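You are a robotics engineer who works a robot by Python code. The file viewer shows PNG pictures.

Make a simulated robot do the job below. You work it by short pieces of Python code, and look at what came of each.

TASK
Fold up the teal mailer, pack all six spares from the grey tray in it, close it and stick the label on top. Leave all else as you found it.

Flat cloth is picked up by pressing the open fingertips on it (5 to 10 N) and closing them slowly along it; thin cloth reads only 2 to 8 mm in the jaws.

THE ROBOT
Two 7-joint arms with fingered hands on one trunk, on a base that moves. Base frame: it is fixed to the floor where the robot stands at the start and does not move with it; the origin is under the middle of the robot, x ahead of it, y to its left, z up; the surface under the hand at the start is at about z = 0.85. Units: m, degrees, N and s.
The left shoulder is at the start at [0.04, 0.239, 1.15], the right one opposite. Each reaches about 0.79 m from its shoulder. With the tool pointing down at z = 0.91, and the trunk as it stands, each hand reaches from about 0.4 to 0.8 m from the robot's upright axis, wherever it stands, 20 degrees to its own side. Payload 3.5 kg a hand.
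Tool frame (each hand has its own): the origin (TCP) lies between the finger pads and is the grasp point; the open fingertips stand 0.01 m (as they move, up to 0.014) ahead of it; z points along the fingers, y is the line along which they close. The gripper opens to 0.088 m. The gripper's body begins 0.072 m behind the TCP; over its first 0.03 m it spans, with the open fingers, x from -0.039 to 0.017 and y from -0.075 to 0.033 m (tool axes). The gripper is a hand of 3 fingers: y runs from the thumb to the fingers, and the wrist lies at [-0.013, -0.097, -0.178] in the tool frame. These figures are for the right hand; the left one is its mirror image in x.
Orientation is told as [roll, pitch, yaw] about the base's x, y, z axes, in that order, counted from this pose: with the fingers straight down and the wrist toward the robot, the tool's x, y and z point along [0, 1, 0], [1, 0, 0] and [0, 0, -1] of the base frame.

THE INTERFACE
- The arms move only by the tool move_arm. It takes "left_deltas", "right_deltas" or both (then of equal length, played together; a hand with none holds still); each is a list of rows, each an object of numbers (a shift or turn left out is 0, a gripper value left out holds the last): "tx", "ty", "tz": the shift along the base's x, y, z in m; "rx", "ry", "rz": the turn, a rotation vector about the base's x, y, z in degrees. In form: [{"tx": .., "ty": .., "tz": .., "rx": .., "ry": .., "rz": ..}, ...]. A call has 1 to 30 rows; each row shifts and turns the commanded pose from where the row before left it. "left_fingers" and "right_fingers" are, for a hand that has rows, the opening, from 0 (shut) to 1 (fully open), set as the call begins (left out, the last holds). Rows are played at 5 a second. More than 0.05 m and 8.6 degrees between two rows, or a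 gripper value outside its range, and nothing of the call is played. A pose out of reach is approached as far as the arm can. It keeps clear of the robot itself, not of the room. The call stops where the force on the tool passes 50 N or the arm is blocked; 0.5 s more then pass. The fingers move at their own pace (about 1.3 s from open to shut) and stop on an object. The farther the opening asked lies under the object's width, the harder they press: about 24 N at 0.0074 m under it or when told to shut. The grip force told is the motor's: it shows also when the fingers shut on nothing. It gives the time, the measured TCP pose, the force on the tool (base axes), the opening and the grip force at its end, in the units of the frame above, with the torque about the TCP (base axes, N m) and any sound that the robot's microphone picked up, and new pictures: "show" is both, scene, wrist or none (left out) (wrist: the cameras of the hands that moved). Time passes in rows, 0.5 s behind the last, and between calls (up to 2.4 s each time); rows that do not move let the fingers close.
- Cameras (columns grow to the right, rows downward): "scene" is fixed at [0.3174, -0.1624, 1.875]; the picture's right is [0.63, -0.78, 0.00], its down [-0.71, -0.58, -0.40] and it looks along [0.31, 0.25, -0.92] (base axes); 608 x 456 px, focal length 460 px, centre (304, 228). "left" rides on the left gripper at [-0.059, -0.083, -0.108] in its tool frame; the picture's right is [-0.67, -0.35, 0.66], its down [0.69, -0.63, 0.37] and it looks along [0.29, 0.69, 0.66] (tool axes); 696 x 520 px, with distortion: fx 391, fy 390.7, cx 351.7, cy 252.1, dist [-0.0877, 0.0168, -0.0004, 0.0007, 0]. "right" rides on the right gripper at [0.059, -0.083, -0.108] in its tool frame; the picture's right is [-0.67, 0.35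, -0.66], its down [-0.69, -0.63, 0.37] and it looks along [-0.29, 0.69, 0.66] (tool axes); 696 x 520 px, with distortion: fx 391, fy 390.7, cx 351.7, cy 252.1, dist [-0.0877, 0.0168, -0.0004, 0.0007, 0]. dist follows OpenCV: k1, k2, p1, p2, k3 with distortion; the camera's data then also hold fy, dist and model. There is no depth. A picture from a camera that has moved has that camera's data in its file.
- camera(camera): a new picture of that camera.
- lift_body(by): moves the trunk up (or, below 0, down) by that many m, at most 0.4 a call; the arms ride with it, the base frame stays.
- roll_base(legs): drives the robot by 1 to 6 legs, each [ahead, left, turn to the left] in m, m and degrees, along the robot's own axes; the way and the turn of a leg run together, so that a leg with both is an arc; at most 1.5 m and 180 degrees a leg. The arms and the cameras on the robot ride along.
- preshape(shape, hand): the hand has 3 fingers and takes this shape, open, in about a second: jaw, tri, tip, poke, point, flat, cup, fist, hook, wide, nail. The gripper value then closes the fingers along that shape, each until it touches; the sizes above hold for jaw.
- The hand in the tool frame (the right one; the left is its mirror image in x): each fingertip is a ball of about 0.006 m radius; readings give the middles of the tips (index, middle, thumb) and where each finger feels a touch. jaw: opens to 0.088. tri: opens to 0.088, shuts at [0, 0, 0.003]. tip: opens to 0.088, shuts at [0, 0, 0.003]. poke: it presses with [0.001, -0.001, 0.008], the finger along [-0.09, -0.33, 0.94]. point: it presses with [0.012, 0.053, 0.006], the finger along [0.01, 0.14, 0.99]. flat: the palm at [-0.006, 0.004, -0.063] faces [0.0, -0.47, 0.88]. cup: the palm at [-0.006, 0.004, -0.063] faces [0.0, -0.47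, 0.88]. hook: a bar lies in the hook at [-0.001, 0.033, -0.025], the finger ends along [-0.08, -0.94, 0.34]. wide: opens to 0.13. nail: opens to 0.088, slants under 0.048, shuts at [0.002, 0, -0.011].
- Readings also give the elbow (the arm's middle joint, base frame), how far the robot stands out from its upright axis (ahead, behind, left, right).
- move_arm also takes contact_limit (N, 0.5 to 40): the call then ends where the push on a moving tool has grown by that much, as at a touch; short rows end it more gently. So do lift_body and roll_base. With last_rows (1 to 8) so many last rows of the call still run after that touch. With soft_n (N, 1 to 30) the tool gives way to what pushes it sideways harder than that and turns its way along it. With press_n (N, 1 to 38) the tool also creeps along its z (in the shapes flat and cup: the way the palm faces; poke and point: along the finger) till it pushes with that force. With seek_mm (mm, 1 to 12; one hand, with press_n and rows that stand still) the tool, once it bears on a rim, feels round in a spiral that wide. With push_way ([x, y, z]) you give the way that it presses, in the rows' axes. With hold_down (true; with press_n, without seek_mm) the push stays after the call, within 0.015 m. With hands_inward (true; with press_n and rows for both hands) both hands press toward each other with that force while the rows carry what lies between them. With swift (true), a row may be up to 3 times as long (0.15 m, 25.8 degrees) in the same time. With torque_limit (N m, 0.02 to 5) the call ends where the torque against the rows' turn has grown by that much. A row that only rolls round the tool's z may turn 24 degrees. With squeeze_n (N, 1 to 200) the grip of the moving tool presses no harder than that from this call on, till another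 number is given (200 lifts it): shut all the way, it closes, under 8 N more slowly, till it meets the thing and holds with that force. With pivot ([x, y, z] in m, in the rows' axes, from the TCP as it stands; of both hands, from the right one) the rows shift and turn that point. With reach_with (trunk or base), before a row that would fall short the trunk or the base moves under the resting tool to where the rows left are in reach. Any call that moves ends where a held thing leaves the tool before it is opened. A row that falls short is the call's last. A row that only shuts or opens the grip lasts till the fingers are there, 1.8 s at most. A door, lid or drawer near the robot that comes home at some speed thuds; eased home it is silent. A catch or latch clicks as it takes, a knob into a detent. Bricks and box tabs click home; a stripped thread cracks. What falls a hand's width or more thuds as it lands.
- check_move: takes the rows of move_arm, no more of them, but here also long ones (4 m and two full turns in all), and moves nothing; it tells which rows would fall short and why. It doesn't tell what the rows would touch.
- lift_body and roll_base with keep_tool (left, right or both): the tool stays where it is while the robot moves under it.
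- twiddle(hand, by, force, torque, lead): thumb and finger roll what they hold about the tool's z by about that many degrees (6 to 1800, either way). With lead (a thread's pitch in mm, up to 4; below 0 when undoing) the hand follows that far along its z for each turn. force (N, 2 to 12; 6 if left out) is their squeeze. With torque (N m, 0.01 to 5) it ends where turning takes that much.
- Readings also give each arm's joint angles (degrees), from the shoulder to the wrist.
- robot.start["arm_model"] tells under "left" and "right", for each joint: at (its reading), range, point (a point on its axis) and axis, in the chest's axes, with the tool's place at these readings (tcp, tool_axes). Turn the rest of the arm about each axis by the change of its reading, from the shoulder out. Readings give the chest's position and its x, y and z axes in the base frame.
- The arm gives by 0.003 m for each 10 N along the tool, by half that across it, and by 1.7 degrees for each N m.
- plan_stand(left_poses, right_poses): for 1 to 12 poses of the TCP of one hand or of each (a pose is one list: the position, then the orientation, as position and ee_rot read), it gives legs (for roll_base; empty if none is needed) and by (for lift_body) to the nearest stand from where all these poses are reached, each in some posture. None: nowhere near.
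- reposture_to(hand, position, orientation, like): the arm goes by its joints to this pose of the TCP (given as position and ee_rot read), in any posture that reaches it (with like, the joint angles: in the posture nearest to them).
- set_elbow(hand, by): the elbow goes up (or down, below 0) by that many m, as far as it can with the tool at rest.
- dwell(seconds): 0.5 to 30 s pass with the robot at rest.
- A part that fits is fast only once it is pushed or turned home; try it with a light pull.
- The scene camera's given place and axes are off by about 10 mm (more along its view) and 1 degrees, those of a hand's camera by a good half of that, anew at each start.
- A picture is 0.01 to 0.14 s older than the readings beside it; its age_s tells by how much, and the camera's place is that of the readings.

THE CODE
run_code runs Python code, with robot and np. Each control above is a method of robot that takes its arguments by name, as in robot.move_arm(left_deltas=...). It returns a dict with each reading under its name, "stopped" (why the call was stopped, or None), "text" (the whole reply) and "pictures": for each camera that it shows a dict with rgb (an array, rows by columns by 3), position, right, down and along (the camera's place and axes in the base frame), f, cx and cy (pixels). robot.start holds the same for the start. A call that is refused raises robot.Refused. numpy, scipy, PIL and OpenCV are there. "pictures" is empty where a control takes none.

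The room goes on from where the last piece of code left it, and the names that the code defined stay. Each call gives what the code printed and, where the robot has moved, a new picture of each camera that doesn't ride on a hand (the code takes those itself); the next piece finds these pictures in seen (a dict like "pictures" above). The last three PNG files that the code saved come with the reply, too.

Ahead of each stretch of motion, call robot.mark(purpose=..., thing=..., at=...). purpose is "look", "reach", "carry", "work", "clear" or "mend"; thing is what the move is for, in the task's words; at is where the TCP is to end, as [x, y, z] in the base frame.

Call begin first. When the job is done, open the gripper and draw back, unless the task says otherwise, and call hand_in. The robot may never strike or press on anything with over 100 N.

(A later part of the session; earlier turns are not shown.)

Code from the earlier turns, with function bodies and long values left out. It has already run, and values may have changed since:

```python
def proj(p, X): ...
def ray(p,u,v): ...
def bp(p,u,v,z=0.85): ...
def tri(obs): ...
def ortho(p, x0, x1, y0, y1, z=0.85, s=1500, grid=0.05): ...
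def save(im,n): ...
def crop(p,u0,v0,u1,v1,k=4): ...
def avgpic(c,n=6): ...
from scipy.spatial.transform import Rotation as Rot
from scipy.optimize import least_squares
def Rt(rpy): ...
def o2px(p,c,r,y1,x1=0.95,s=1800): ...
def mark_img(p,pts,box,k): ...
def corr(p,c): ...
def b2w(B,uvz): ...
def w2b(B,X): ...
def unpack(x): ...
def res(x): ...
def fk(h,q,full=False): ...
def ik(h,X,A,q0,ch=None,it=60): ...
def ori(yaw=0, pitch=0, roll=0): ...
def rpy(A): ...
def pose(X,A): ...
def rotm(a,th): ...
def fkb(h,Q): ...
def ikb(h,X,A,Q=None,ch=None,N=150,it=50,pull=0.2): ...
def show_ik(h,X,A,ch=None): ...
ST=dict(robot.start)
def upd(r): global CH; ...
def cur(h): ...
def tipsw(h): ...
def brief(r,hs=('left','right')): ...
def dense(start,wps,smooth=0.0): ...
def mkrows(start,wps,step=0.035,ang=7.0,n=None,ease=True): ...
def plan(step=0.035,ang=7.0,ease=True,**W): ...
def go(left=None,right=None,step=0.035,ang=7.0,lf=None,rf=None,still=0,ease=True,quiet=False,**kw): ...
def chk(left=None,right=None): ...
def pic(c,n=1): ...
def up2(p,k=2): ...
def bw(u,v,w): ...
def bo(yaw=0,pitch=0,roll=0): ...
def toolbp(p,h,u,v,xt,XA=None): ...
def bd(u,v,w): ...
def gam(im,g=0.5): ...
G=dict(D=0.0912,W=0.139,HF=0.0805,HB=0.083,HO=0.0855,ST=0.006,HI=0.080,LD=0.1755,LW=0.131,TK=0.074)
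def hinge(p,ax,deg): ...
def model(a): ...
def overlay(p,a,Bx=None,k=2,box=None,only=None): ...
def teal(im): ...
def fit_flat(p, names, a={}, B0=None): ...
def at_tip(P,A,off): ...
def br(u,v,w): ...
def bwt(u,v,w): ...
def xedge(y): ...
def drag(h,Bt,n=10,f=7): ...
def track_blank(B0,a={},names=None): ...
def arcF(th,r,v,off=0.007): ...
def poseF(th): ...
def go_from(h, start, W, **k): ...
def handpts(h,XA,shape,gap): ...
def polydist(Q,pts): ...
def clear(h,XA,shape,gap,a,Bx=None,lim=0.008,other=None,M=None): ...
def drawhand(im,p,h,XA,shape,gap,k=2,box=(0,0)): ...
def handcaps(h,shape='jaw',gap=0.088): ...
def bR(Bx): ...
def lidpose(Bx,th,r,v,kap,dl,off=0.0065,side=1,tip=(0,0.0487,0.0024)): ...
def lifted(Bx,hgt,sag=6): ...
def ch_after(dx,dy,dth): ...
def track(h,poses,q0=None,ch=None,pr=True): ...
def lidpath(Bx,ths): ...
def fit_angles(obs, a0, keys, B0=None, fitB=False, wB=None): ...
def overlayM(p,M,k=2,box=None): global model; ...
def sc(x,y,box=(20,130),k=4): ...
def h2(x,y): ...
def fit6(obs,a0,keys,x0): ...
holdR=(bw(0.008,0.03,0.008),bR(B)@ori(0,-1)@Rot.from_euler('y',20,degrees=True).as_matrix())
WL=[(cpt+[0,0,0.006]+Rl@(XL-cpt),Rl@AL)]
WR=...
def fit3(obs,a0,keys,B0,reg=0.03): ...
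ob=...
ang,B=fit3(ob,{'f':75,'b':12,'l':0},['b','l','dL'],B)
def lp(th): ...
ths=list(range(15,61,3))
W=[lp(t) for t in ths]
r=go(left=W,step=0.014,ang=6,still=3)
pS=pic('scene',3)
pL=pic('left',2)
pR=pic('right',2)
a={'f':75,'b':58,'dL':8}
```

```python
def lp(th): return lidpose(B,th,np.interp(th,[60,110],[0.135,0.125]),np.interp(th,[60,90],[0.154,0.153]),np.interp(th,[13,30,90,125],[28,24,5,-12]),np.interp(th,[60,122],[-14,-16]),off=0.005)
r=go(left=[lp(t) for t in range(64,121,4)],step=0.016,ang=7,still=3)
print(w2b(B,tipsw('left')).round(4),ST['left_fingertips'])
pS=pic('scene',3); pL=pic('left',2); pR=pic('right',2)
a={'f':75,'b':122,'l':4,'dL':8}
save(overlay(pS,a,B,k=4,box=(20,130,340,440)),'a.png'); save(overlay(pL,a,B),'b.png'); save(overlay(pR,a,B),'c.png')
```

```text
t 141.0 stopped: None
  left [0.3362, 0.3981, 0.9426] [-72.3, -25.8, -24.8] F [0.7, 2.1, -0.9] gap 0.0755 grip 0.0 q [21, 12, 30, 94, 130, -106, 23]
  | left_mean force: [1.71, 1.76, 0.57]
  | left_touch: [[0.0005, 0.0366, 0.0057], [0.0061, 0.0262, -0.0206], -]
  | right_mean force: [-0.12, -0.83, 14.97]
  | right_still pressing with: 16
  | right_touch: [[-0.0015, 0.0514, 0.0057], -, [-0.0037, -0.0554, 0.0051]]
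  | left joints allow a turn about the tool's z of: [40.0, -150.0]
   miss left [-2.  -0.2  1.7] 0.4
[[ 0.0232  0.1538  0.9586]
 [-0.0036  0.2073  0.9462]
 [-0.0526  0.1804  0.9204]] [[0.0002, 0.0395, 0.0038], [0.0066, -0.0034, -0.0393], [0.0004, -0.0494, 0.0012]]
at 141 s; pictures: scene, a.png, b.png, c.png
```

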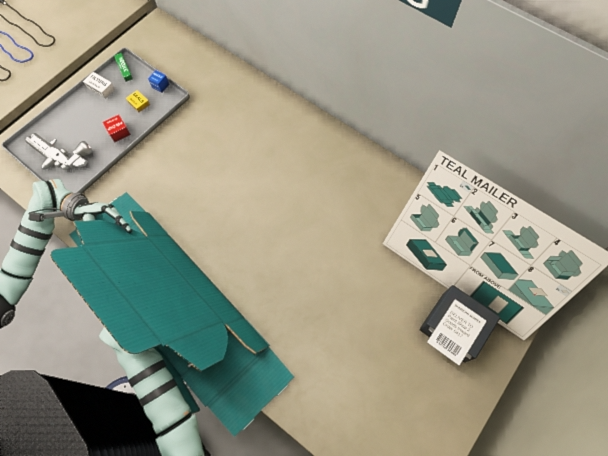

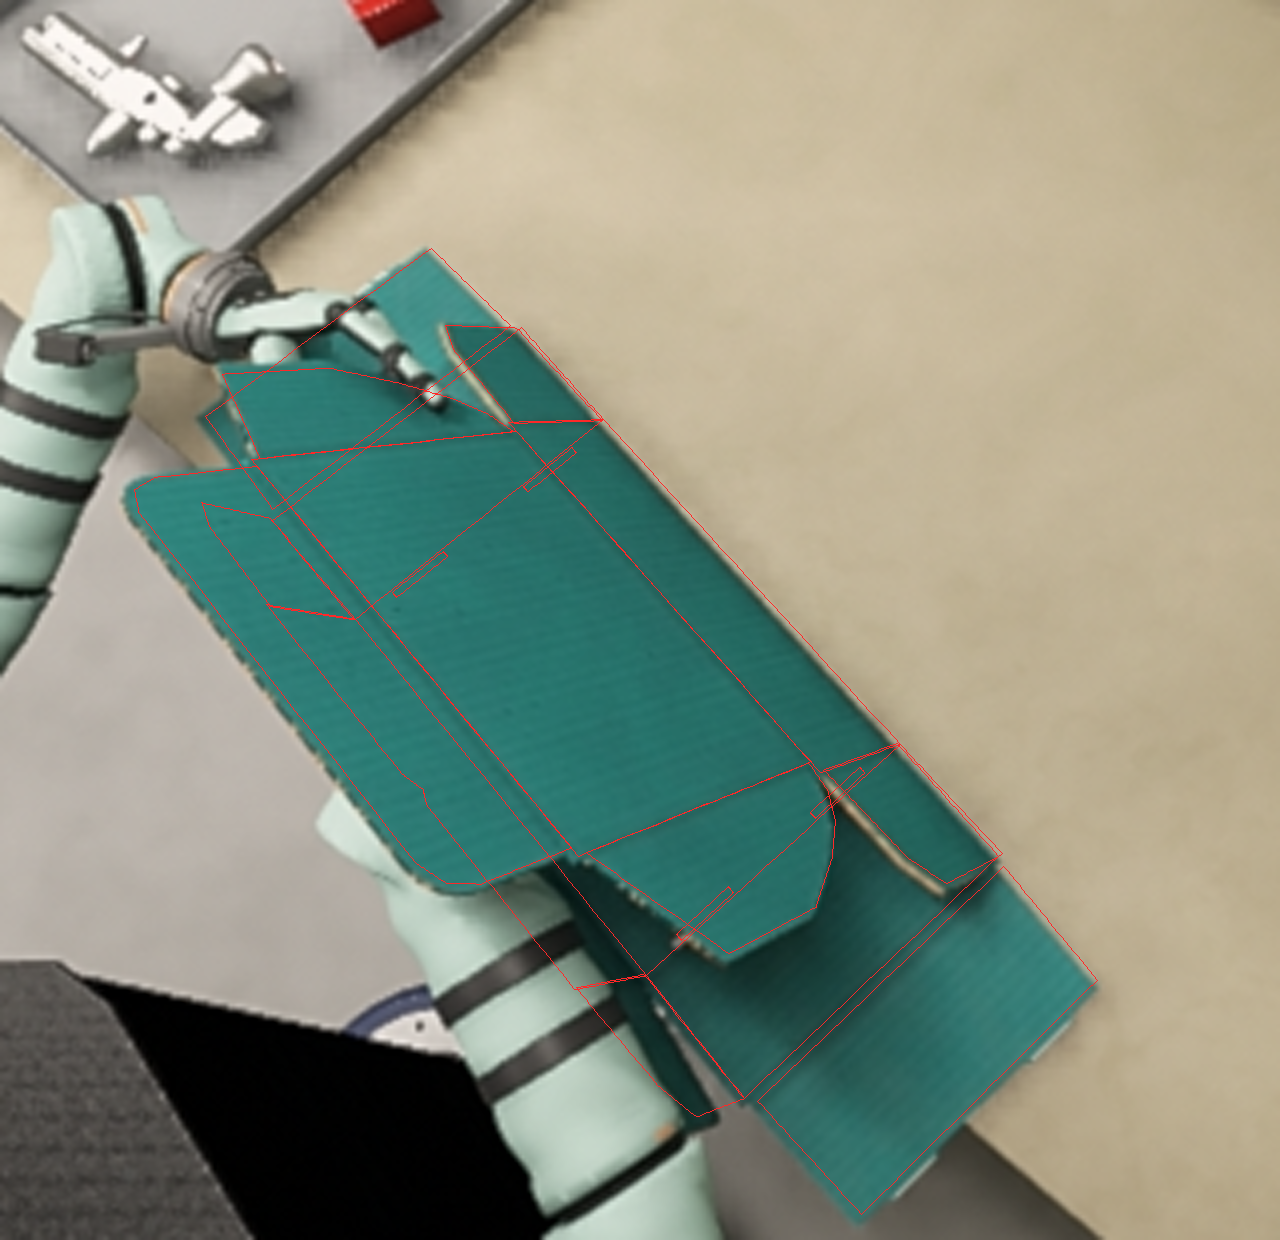

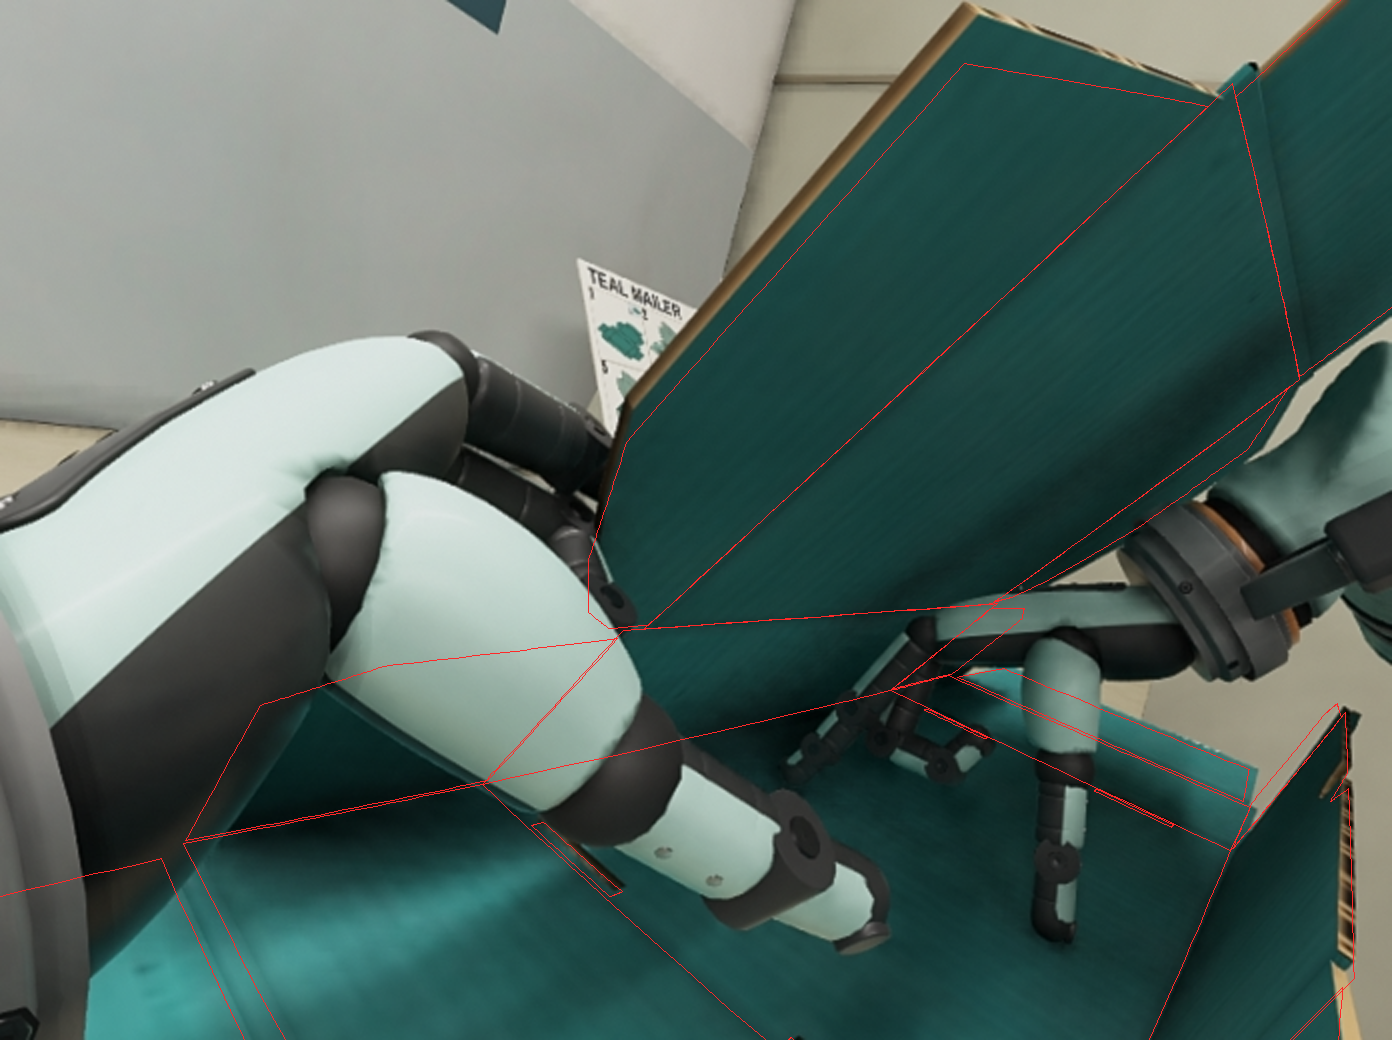

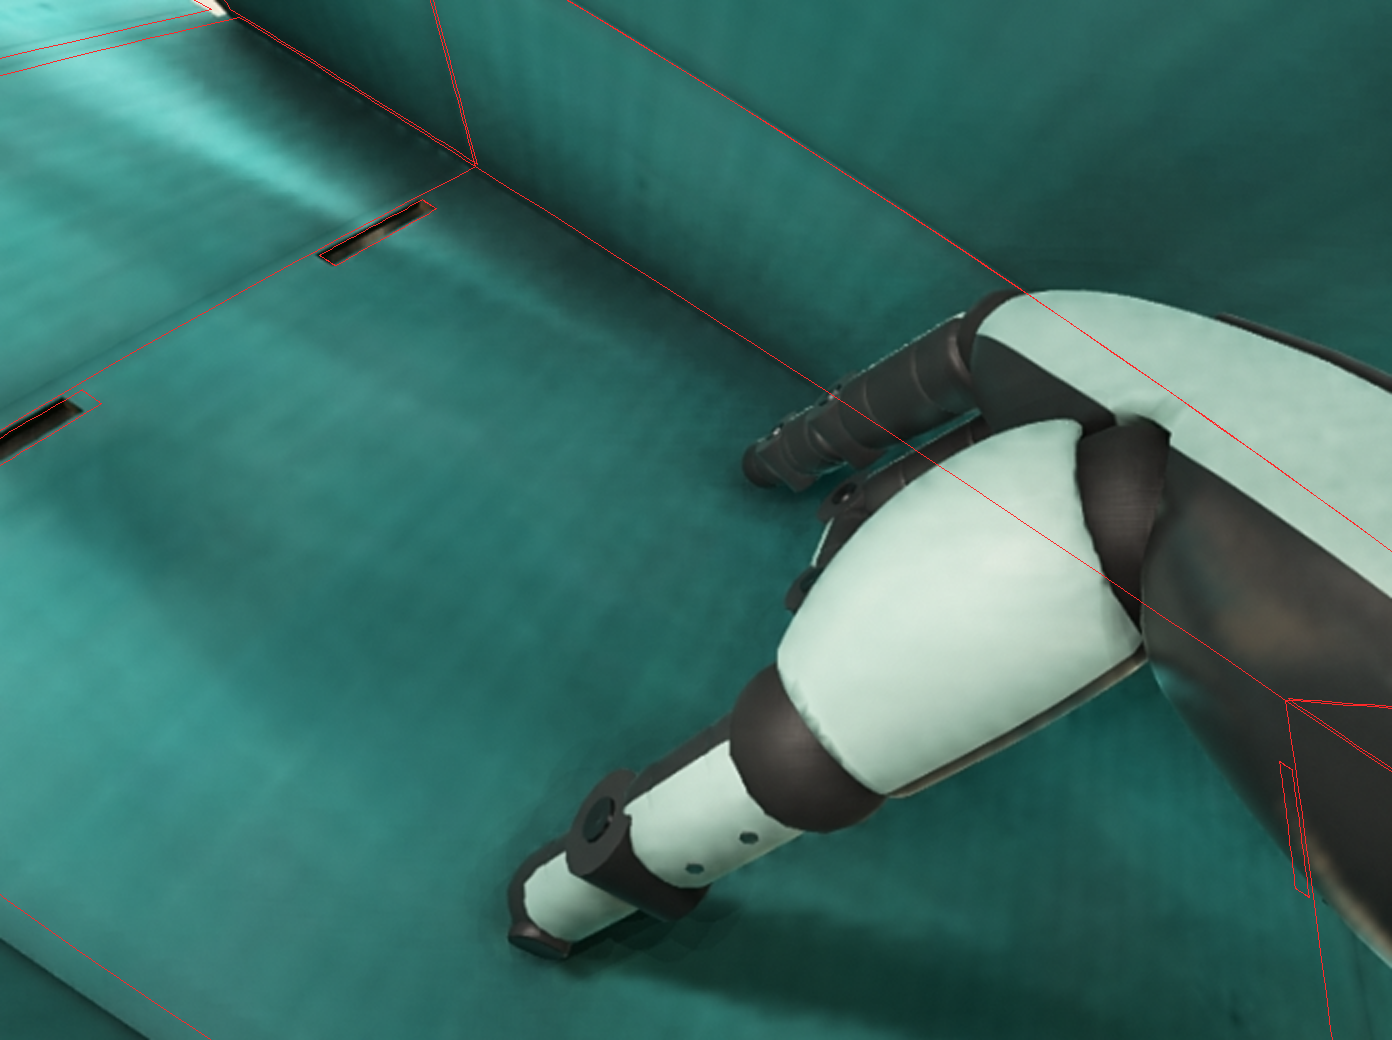

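```python
r=go(left=[lp(123),lp(125)],step=0.008,still=2)
def rigid(h,c,dth,d):
    X,A=cur(h); R=Rot.from_euler('z',dth,degrees=True).as_matrix(); c=np.array([c[0],c[1],X[2]]); return (c+R@(X-c)+[d[0],d[1],0],R@A)
WL=[rigid('left',B,8.5*t,[-0.005*t,0]) for t in (0.5,1)]; WR=[rigid('right',B,8.5*t,[-0.005*t,0]) for t in (0.5,1)]
robot.mark(purpose='work',thing='teal mailer (square it to the table edge)',at=[float(v) for v in WR[-1][0]])
r=go(left=WL,right=WR,step=0.006,ang=1.5,still=2)
Bg=B+[-0.005,0,np.radians(8.5)]
pS=pic('scene',3); pR=pic('right',2); a={'f':75,'b':127,'l':2,'dL':3}
save(overlay(pS,a,Bg,k=4,box=(20,130,340,440)),'a.png'); save(overlay(pR,a,Bg),'c.png')
```

```text
t 143.2 stopped: None
  left [0.3332, 0.398, 0.9329] [-67.9, -30.0, -25.7] F [1.2, -0.3, 1.4] gap 0.0827 grip 0.1 q [20, 12, 30, 95, 130, -105, 16]
  | left_mean force: [1.29, 0.43, 0.24]
  | left_touch: [[-0.0058, 0.0311, -0.0302], [0.0053, 0.0304, -0.021], -]
  | right_mean force: [-0.79, -0.38, 14.85]
  | right_still pressing with: 16
  | right_touch: [[-0.0016, 0.0508, 0.0063], -, [-0.0042, -0.0552, 0.0045]]
  | left joints allow a turn about the tool's z of: [40.0, -160.0]
   miss left [ 2.8 -1.2  0.4] 0.4
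t 145.5 stopped: None
  left [0.303, 0.3972, 0.9322] [-68.0, -30.4, -17.3] F [2.2, 0.8, 0.1] gap 0.0758 grip 0.1 q [8, 12, 25, 107, 124, -88, 11]
  right [0.3137, 0.2556, 0.8595] [20.1, -0.1, 2.7] F [-1.3, 2.4, 14.6] gap 0.0815 grip 0.0 q [61, 23, -61, 102, 52, -83, 102]
  | left_mean force: [2.35, 0.42, -0.91]
  | left_touch: [[-0.0004, 0.045, 0.0028], [0.0063, 0.0323, -0.0226], -]
  | right_mean force: [-1.3, 2.51, 16.03]
  | right_touch: [[-0.0012, 0.0495, 0.0051], -, [-0.0037, -0.0545, 0.0048]]
  | left joints allow a turn about the tool's z of: [50.0, -160.0]
  | right joints allow a turn about the tool's z of: [70.0, -50.0]
   miss left [-0.3 -0.2 -0.7] 0.4
   miss right [-0.9 -0.1  1.3] 0.9
at 146 s; pictures: scene, a.png, c.png
```

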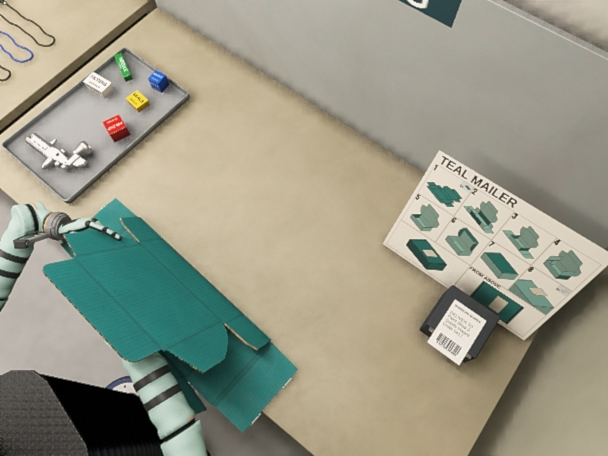

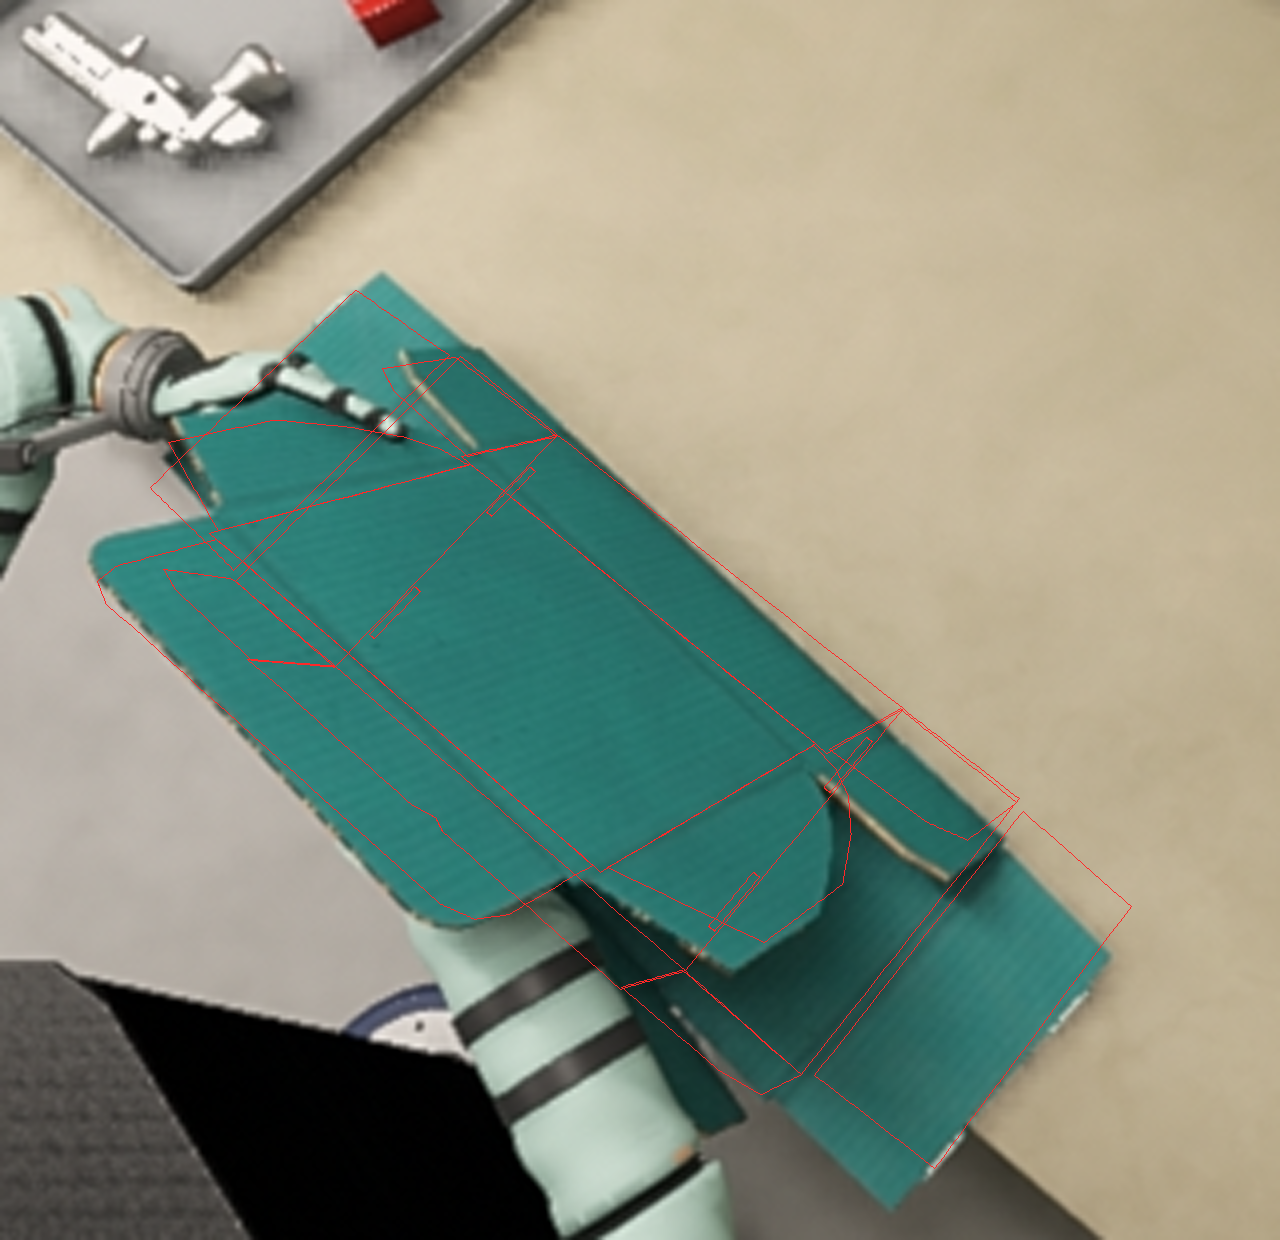

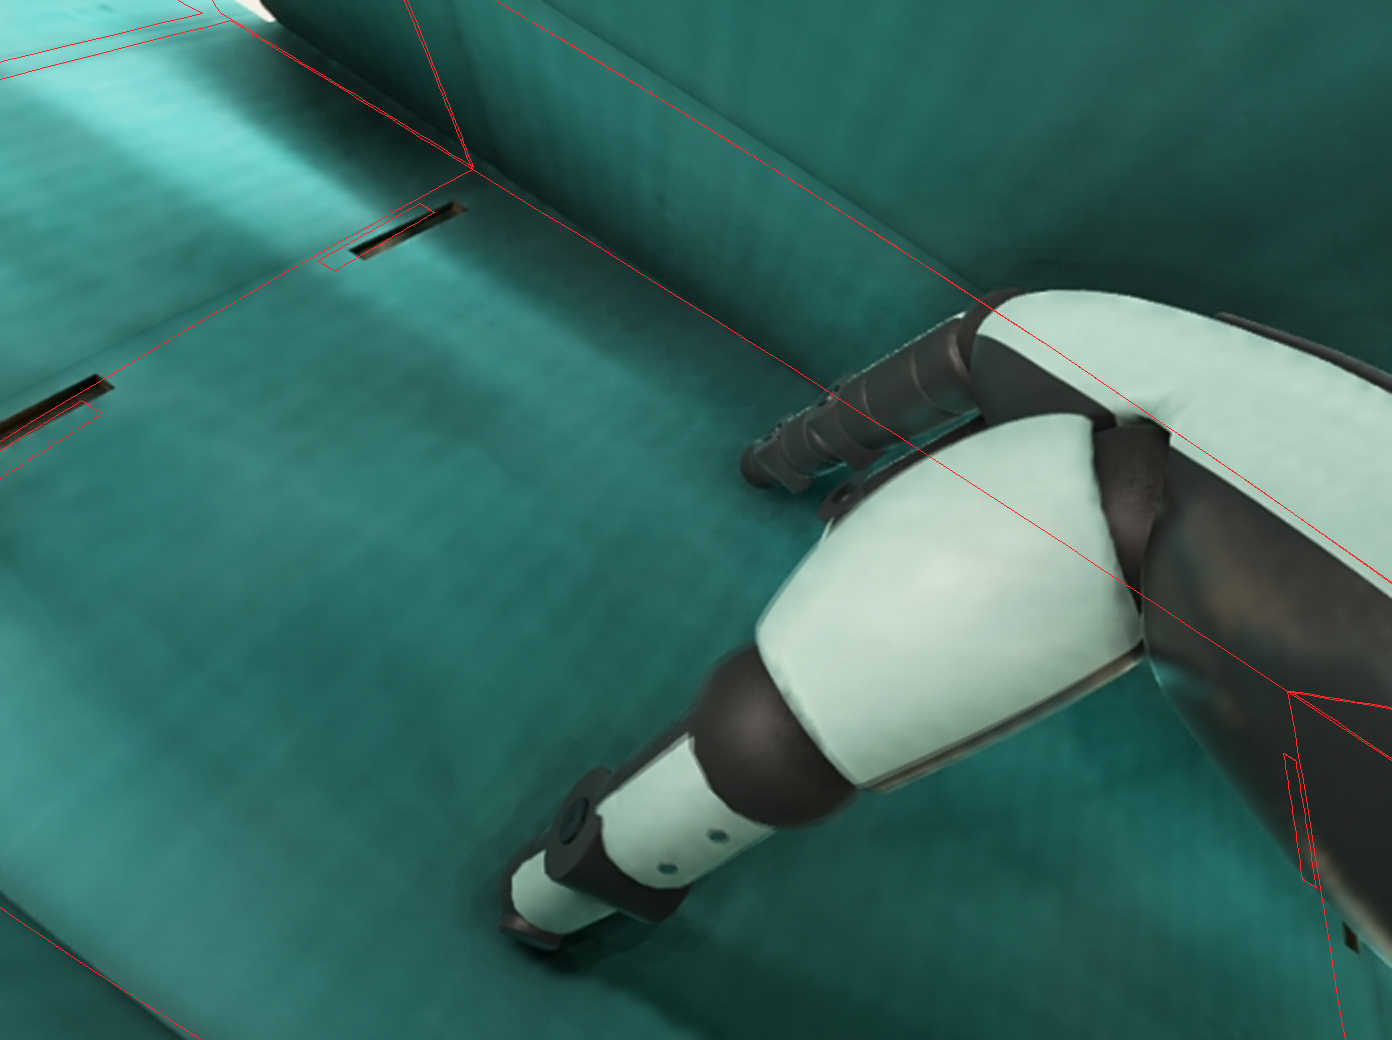

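```python
import inspect
print(B, G)
pS=pic('scene',3); pL=pic('left',2); pR=pic('right',2)
save(crop(pS,20,130,340,456,4),'s.png'); save(up2(pL) if False else pL['rgb'],'l.png'); save(pR['rgb'],'r.png')
```

```text
[ 0.32492002  0.23011339 -0.12750458] {'D': 0.0912, 'W': 0.139, 'HF': 0.0805, 'HB': 0.083, 'HO': 0.0855, 'ST': 0.006, 'HI': 0.08, 'LD': 0.1755, 'LW': 0.131, 'TK': 0.074}
at 148 s; pictures: s.png, l.png, r.png
```

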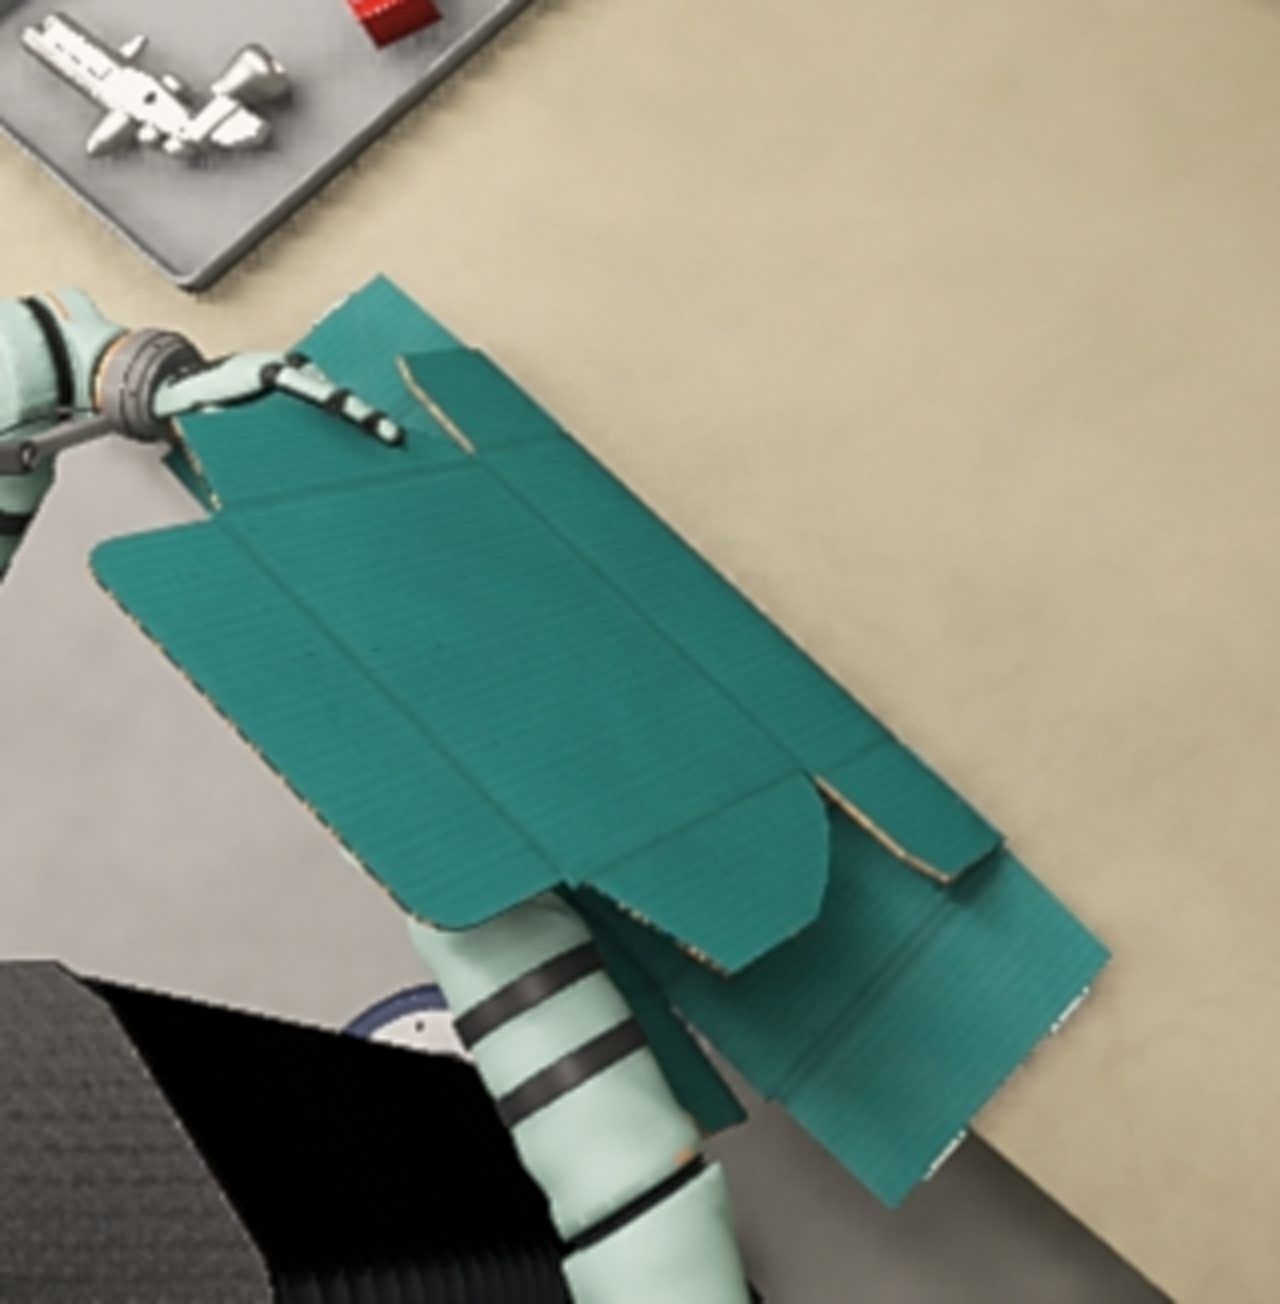

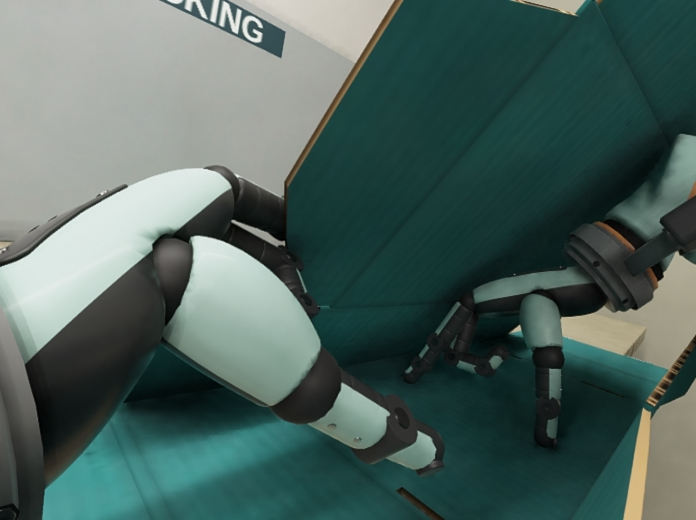

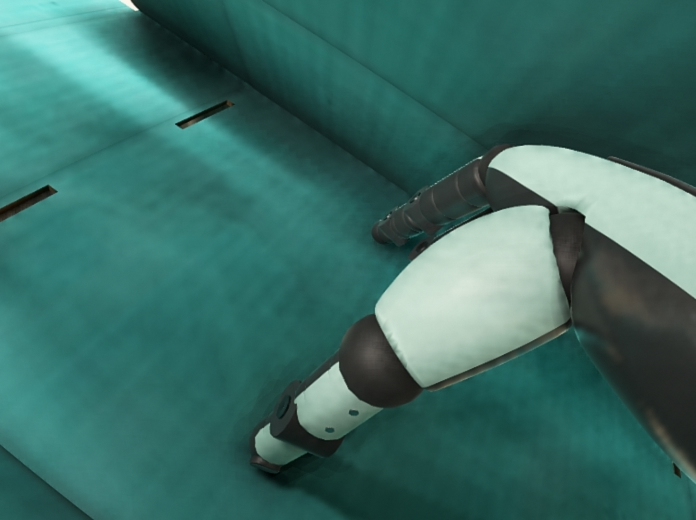

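```python
obs=[(pS,'iL',2,sc(382,272)),(pS,'iR',2,sc(1111,957)),(pS,'iR',1,sc(891,1211)),(pS,'lid',3,sc(474,453)),(pS,'lid',2,sc(219,510)),(pS,'lid',1,sc(566,882)),(pS,'lid',0,sc(808,772)),(pS,'dR',5,sc(730,975)),(pS,'ebR',1,sc(1003,842))]
a,Bn=fit3(obs,dict(f=75,b=127,l=0,efL=-15,efR=-15),['b','l'],np.array([0.316,0.232,np.radians(-2.5)]))
save(overlay(pS,a,Bn,4,(20,130,340,456)),'s.png'); save(overlay(pR,a,Bn,2),'r.png'); save(overlay(pL,a,Bn,2),'l.png')
print(ST['text'])
```

```text
[0.3149 0.2293] -3.27 {'f': 75, 'b': 125.9, 'l': 2.2, 'efL': -15, 'efR': -15} res [1.1 1.  1.  2.3 1.  1.6 1.4 1.4 0.7]
clock: 145.5
left_position: [0.303, 0.3972, 0.9322]
left_ee_rot: [-68.0, -30.4, -17.3]
left_force: [2.2, 0.8, 0.1]
left_mean force: [2.35, 0.42, -0.91]
left_wrist_torque: [-0.01, 0.08, 0.01]
left_finger_gap: 0.0758
left_grasp_force: 0.1
left_shape: nail
left_fingertips: [[-0.0001, 0.0492, 0.001], [0.0066, -0.0034, -0.0393], [0.0004, -0.0494, 0.0012]]
left_touch: [[-0.0004, 0.045, 0.0028], [0.0063, 0.0323, -0.0226], -]
left_joint angles: [7.9, 12.5, 24.8, 107.3, 124.0, -87.5, 10.7]
left_elbow: [-0.0252, 0.5497, 0.8508]
right_position: [0.3137, 0.2556, 0.8595]
right_ee_rot: [20.1, -0.1, 2.7]
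right_force: [-1.3, 2.4, 14.6]
right_mean force: [-1.3, 2.51, 16.03]
right_wrist_torque: [0.0, 0.61, -0.27]
right_finger_gap: 0.0815
right_grasp_force: 0.0
right_shape: nail
right_fingertips: [[0.0006, 0.0508, 0.0014], [-0.0071, -0.0034, -0.0403], [0.0018, -0.0496, 0.0008]]
right_touch: [[-0.0012, 0.0495, 0.0051], -, [-0.0037, -0.0545, 0.0048]]
right_joint angles: [61.0, 23.0, -61.2, 102.0, 52.4, -83.0, 101.9]
right_elbow: [0.1042, -0.0838, 0.9907]
left joints allow a turn about the tool's z of: [50.0, -160.0]
right joints allow a turn about the tool's z of: [70.0, -50.0]
trunk travel left (down, up): [-0.226, 0.228]
robot x, y, heading: [-0.1622, 0.2523, -10.2]
stands out: [0.525, 0.261, 0.462, 0.338]
chest position: [-0.1499, 0.2504, 1.15]
chest axes: [[0.9747, -0.1749, -0.1392], [0.1765, 0.9843, -0.0011], [0.1373, -0.0235, 0.9903]]
at 148 s; pictures: s.png, r.png, l.png
```

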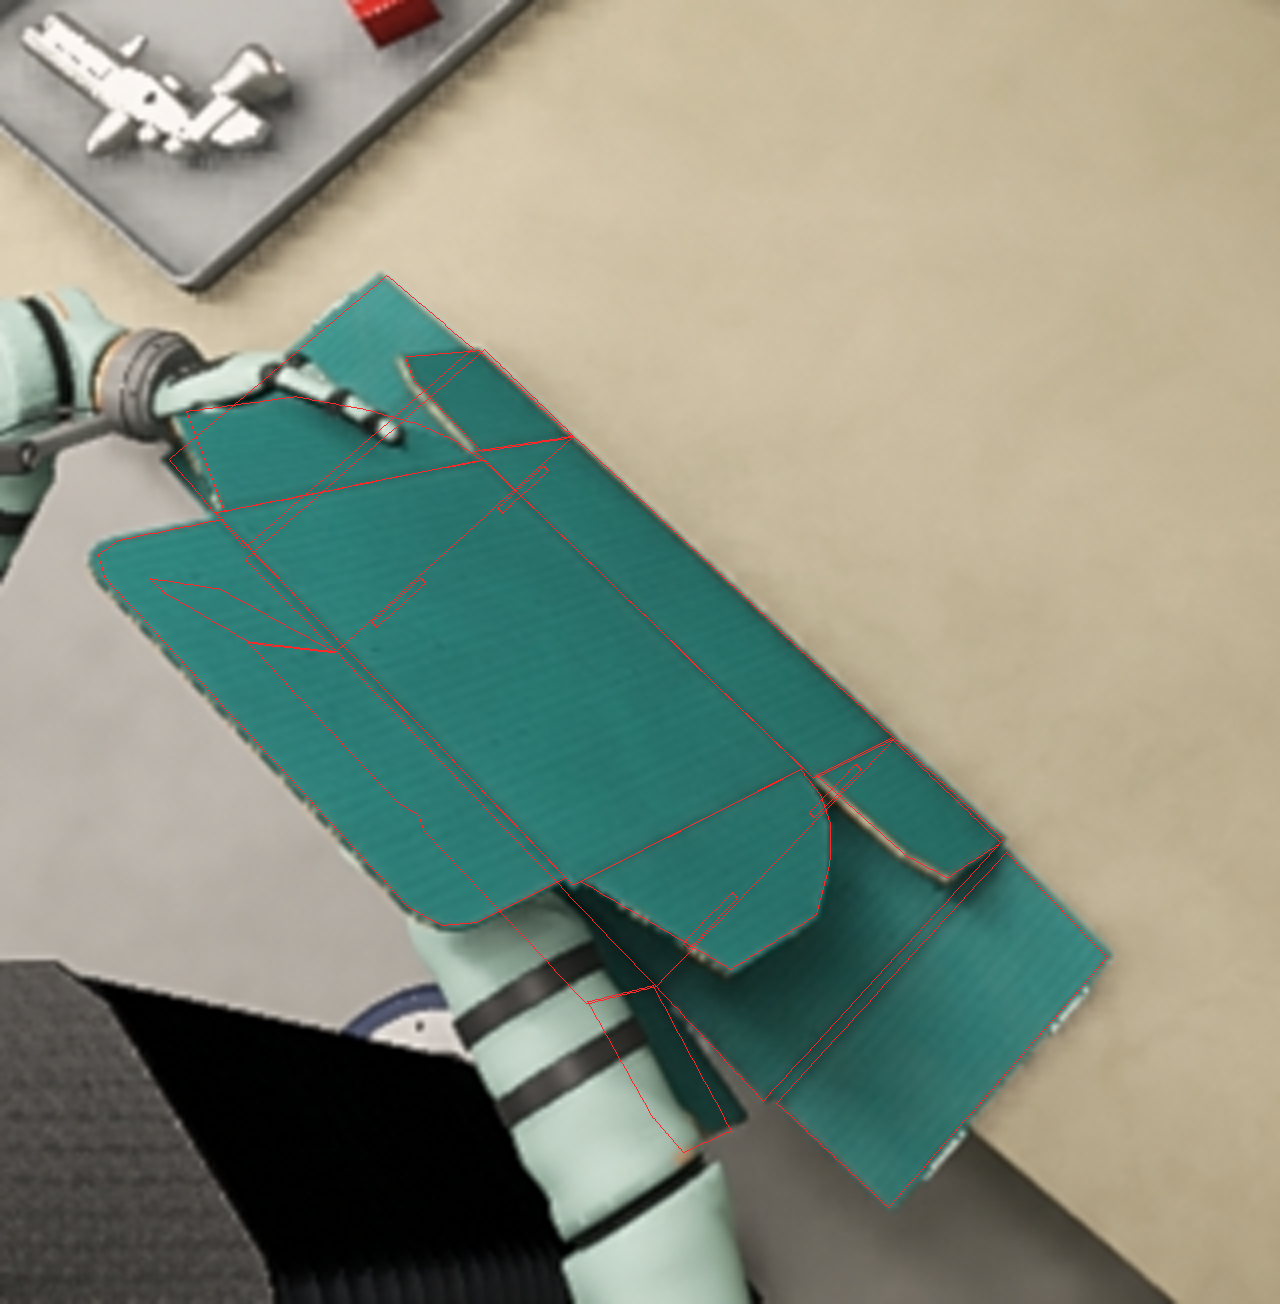

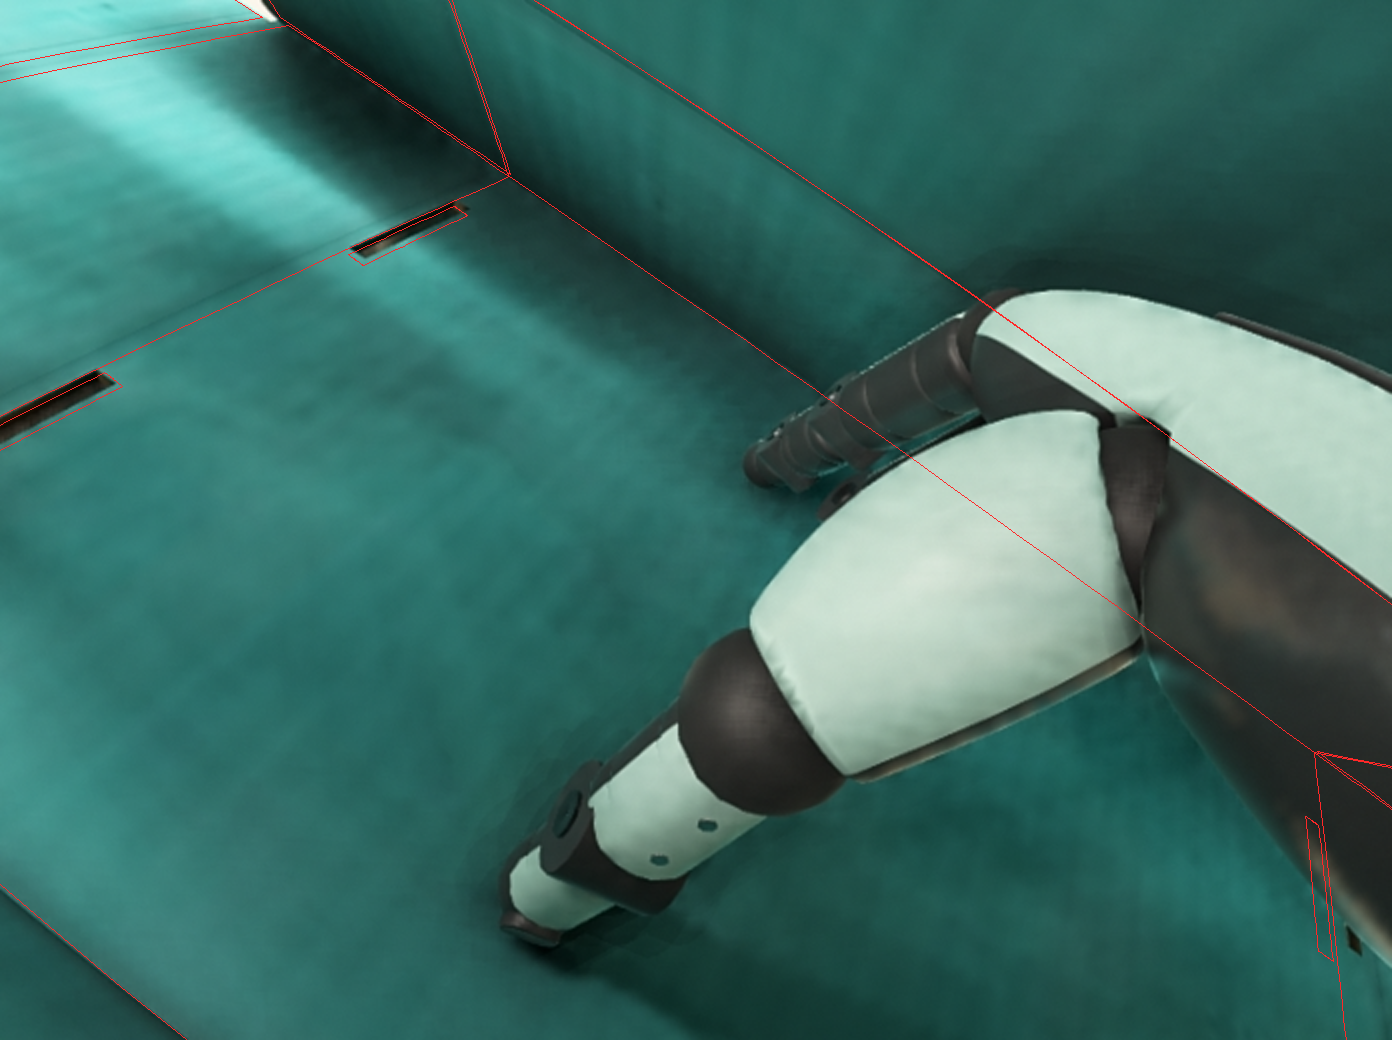

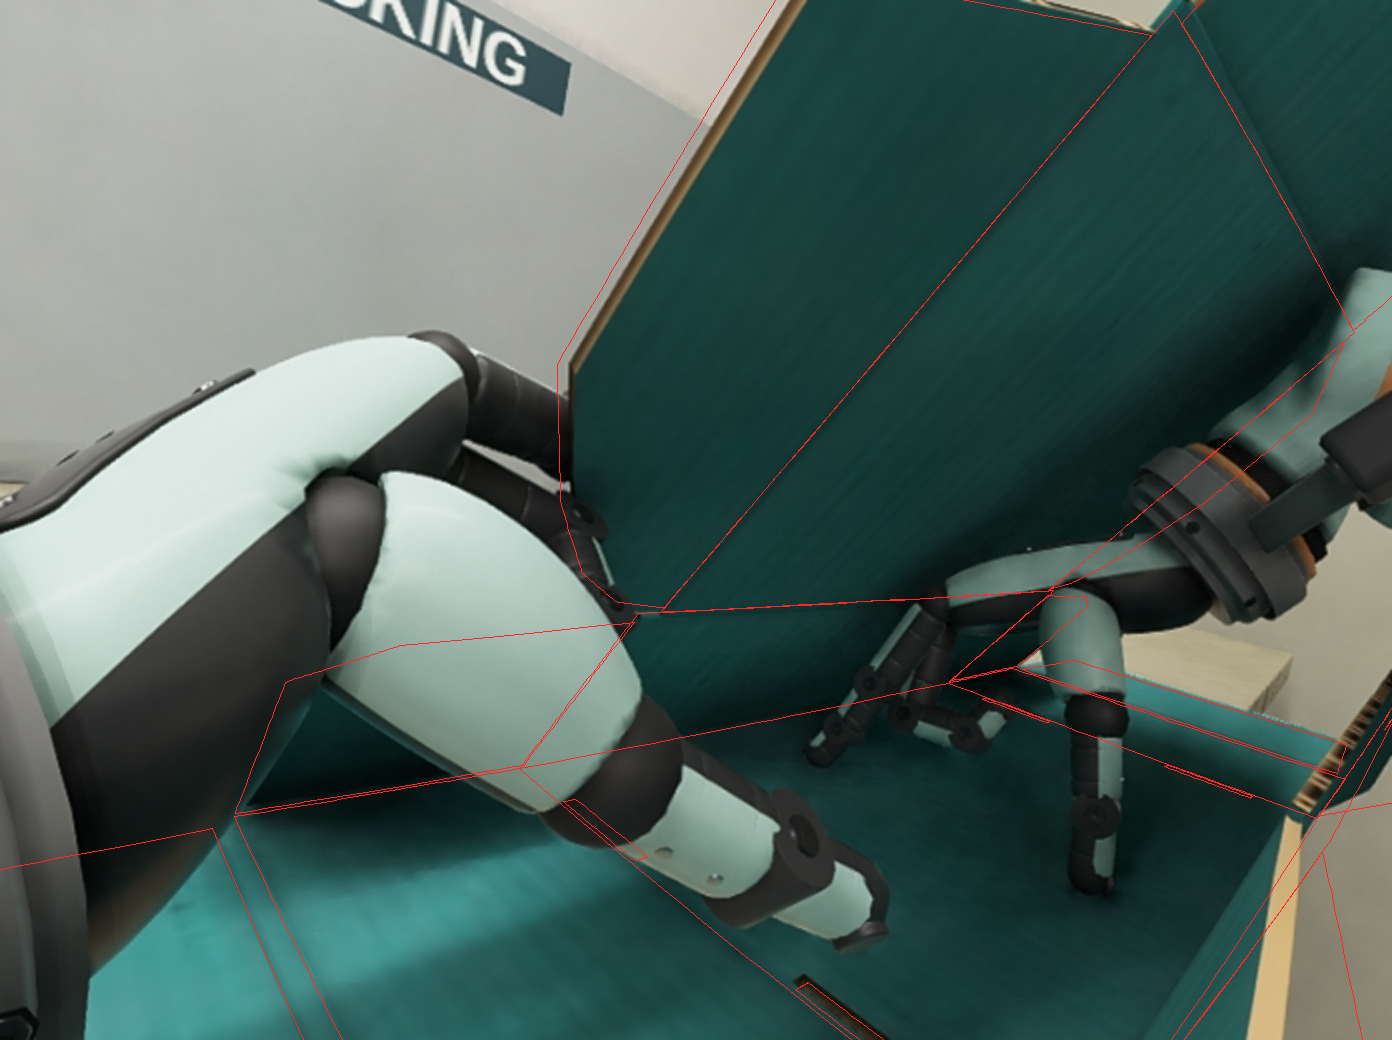

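```python
B=Bn.copy()
X,A=cur('left')
for th in (126,122,118):
    P=lp(th); print(th,((P[0]-X)*1000).round(1),np.degrees(Rot.from_matrix(P[1]@A.T).magnitude()).round(1))
W=[lp(t) for t in (115,105,95,85,75,65,55,48)]
track('left',W)
for t,P in zip((115,105,95,85,75,65,55,48),W): print(t,np.round(rpy(P[1])),clear('left',P,'nail',0.088,dict(f=75,b=t,efL=-15,efR=-15)))
```

```text
126 [ 4.1  1.2 -1.6] 4.3
122 [10.1  0.9  5.4] 6.1
118 [16.6  0.6 11.9] 9.7
   [0.325 0.397 0.949] [ 15  18  22  98 130 -91  21] err 0.0 mar 34 elb [0.01 0.56 0.87] d 0.443
   [0.343 0.396 0.963] [ 18  21  21  94 131 -89  31] err 0.0 mar 33 elb [0.03 0.57 0.88] d 0.458
   [0.363 0.395 0.974] [ 21  22  20  90 132 -88  40] err 0.0 mar 32 elb [0.05 0.57 0.88] d 0.473
   [0.385 0.393 0.982] [ 24  23  19  87 131 -86  50] err 0.0 mar 33 elb [0.07 0.57 0.89] d 0.485
   [0.409 0.392 0.987] [ 26  24  17  83 129 -84  59] err 0.0 mar 35 elb [0.08 0.57 0.9 ] d 0.496
   [0.433 0.391 0.987] [ 29  25  16  80 126 -81  68] err 0.0 mar 38 elb [0.09 0.57 0.9 ] d 0.506
   [0.457 0.389 0.982] [ 31  25  15  76 123 -79  77] err 0.0 mar 41 elb [0.1  0.57 0.91] d 0.517
   [0.472 0.388 0.976] [ 33  26  14  74 121 -78  83] err 0.0 mar 43 elb [0.11 0.57 0.91] d 0.525
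115 [-76. -22. -20.] {'idx/dL': 2, 'itip/dL': 0, 'mid/dL': 7}
105 [-84. -14. -19.] {'idx/dL': 2, 'itip/dL': 0, 'mid/dL': 8}
95 [-91.  -5. -18.] {'idx/dL': 2, 'itip/dL': 0, 'mid/dL': 8}
85 [-98.   3. -18.] {'idx/dL': 2, 'itip/dL': 0, 'mid/dL': 8}
75 [-103.   12.  -18.] {'idx/dL': 2, 'itip/dL': 0, 'mid/dL': 8}
65 [-109.   21.  -18.] {'idx/dL': 2, 'itip/dL': 1, 'mid/dL': 8}
55 [-115.   30.  -19.] {'idx/dL': 2, 'itip/dL': 1, 'mid/dL': 7}
48 [-119.   36.  -20.] {'idx/dL': 2, 'itip/dL': 1, 'mid/dL': 7}
at 148 s; pictures: none, as the robot has not moved
```

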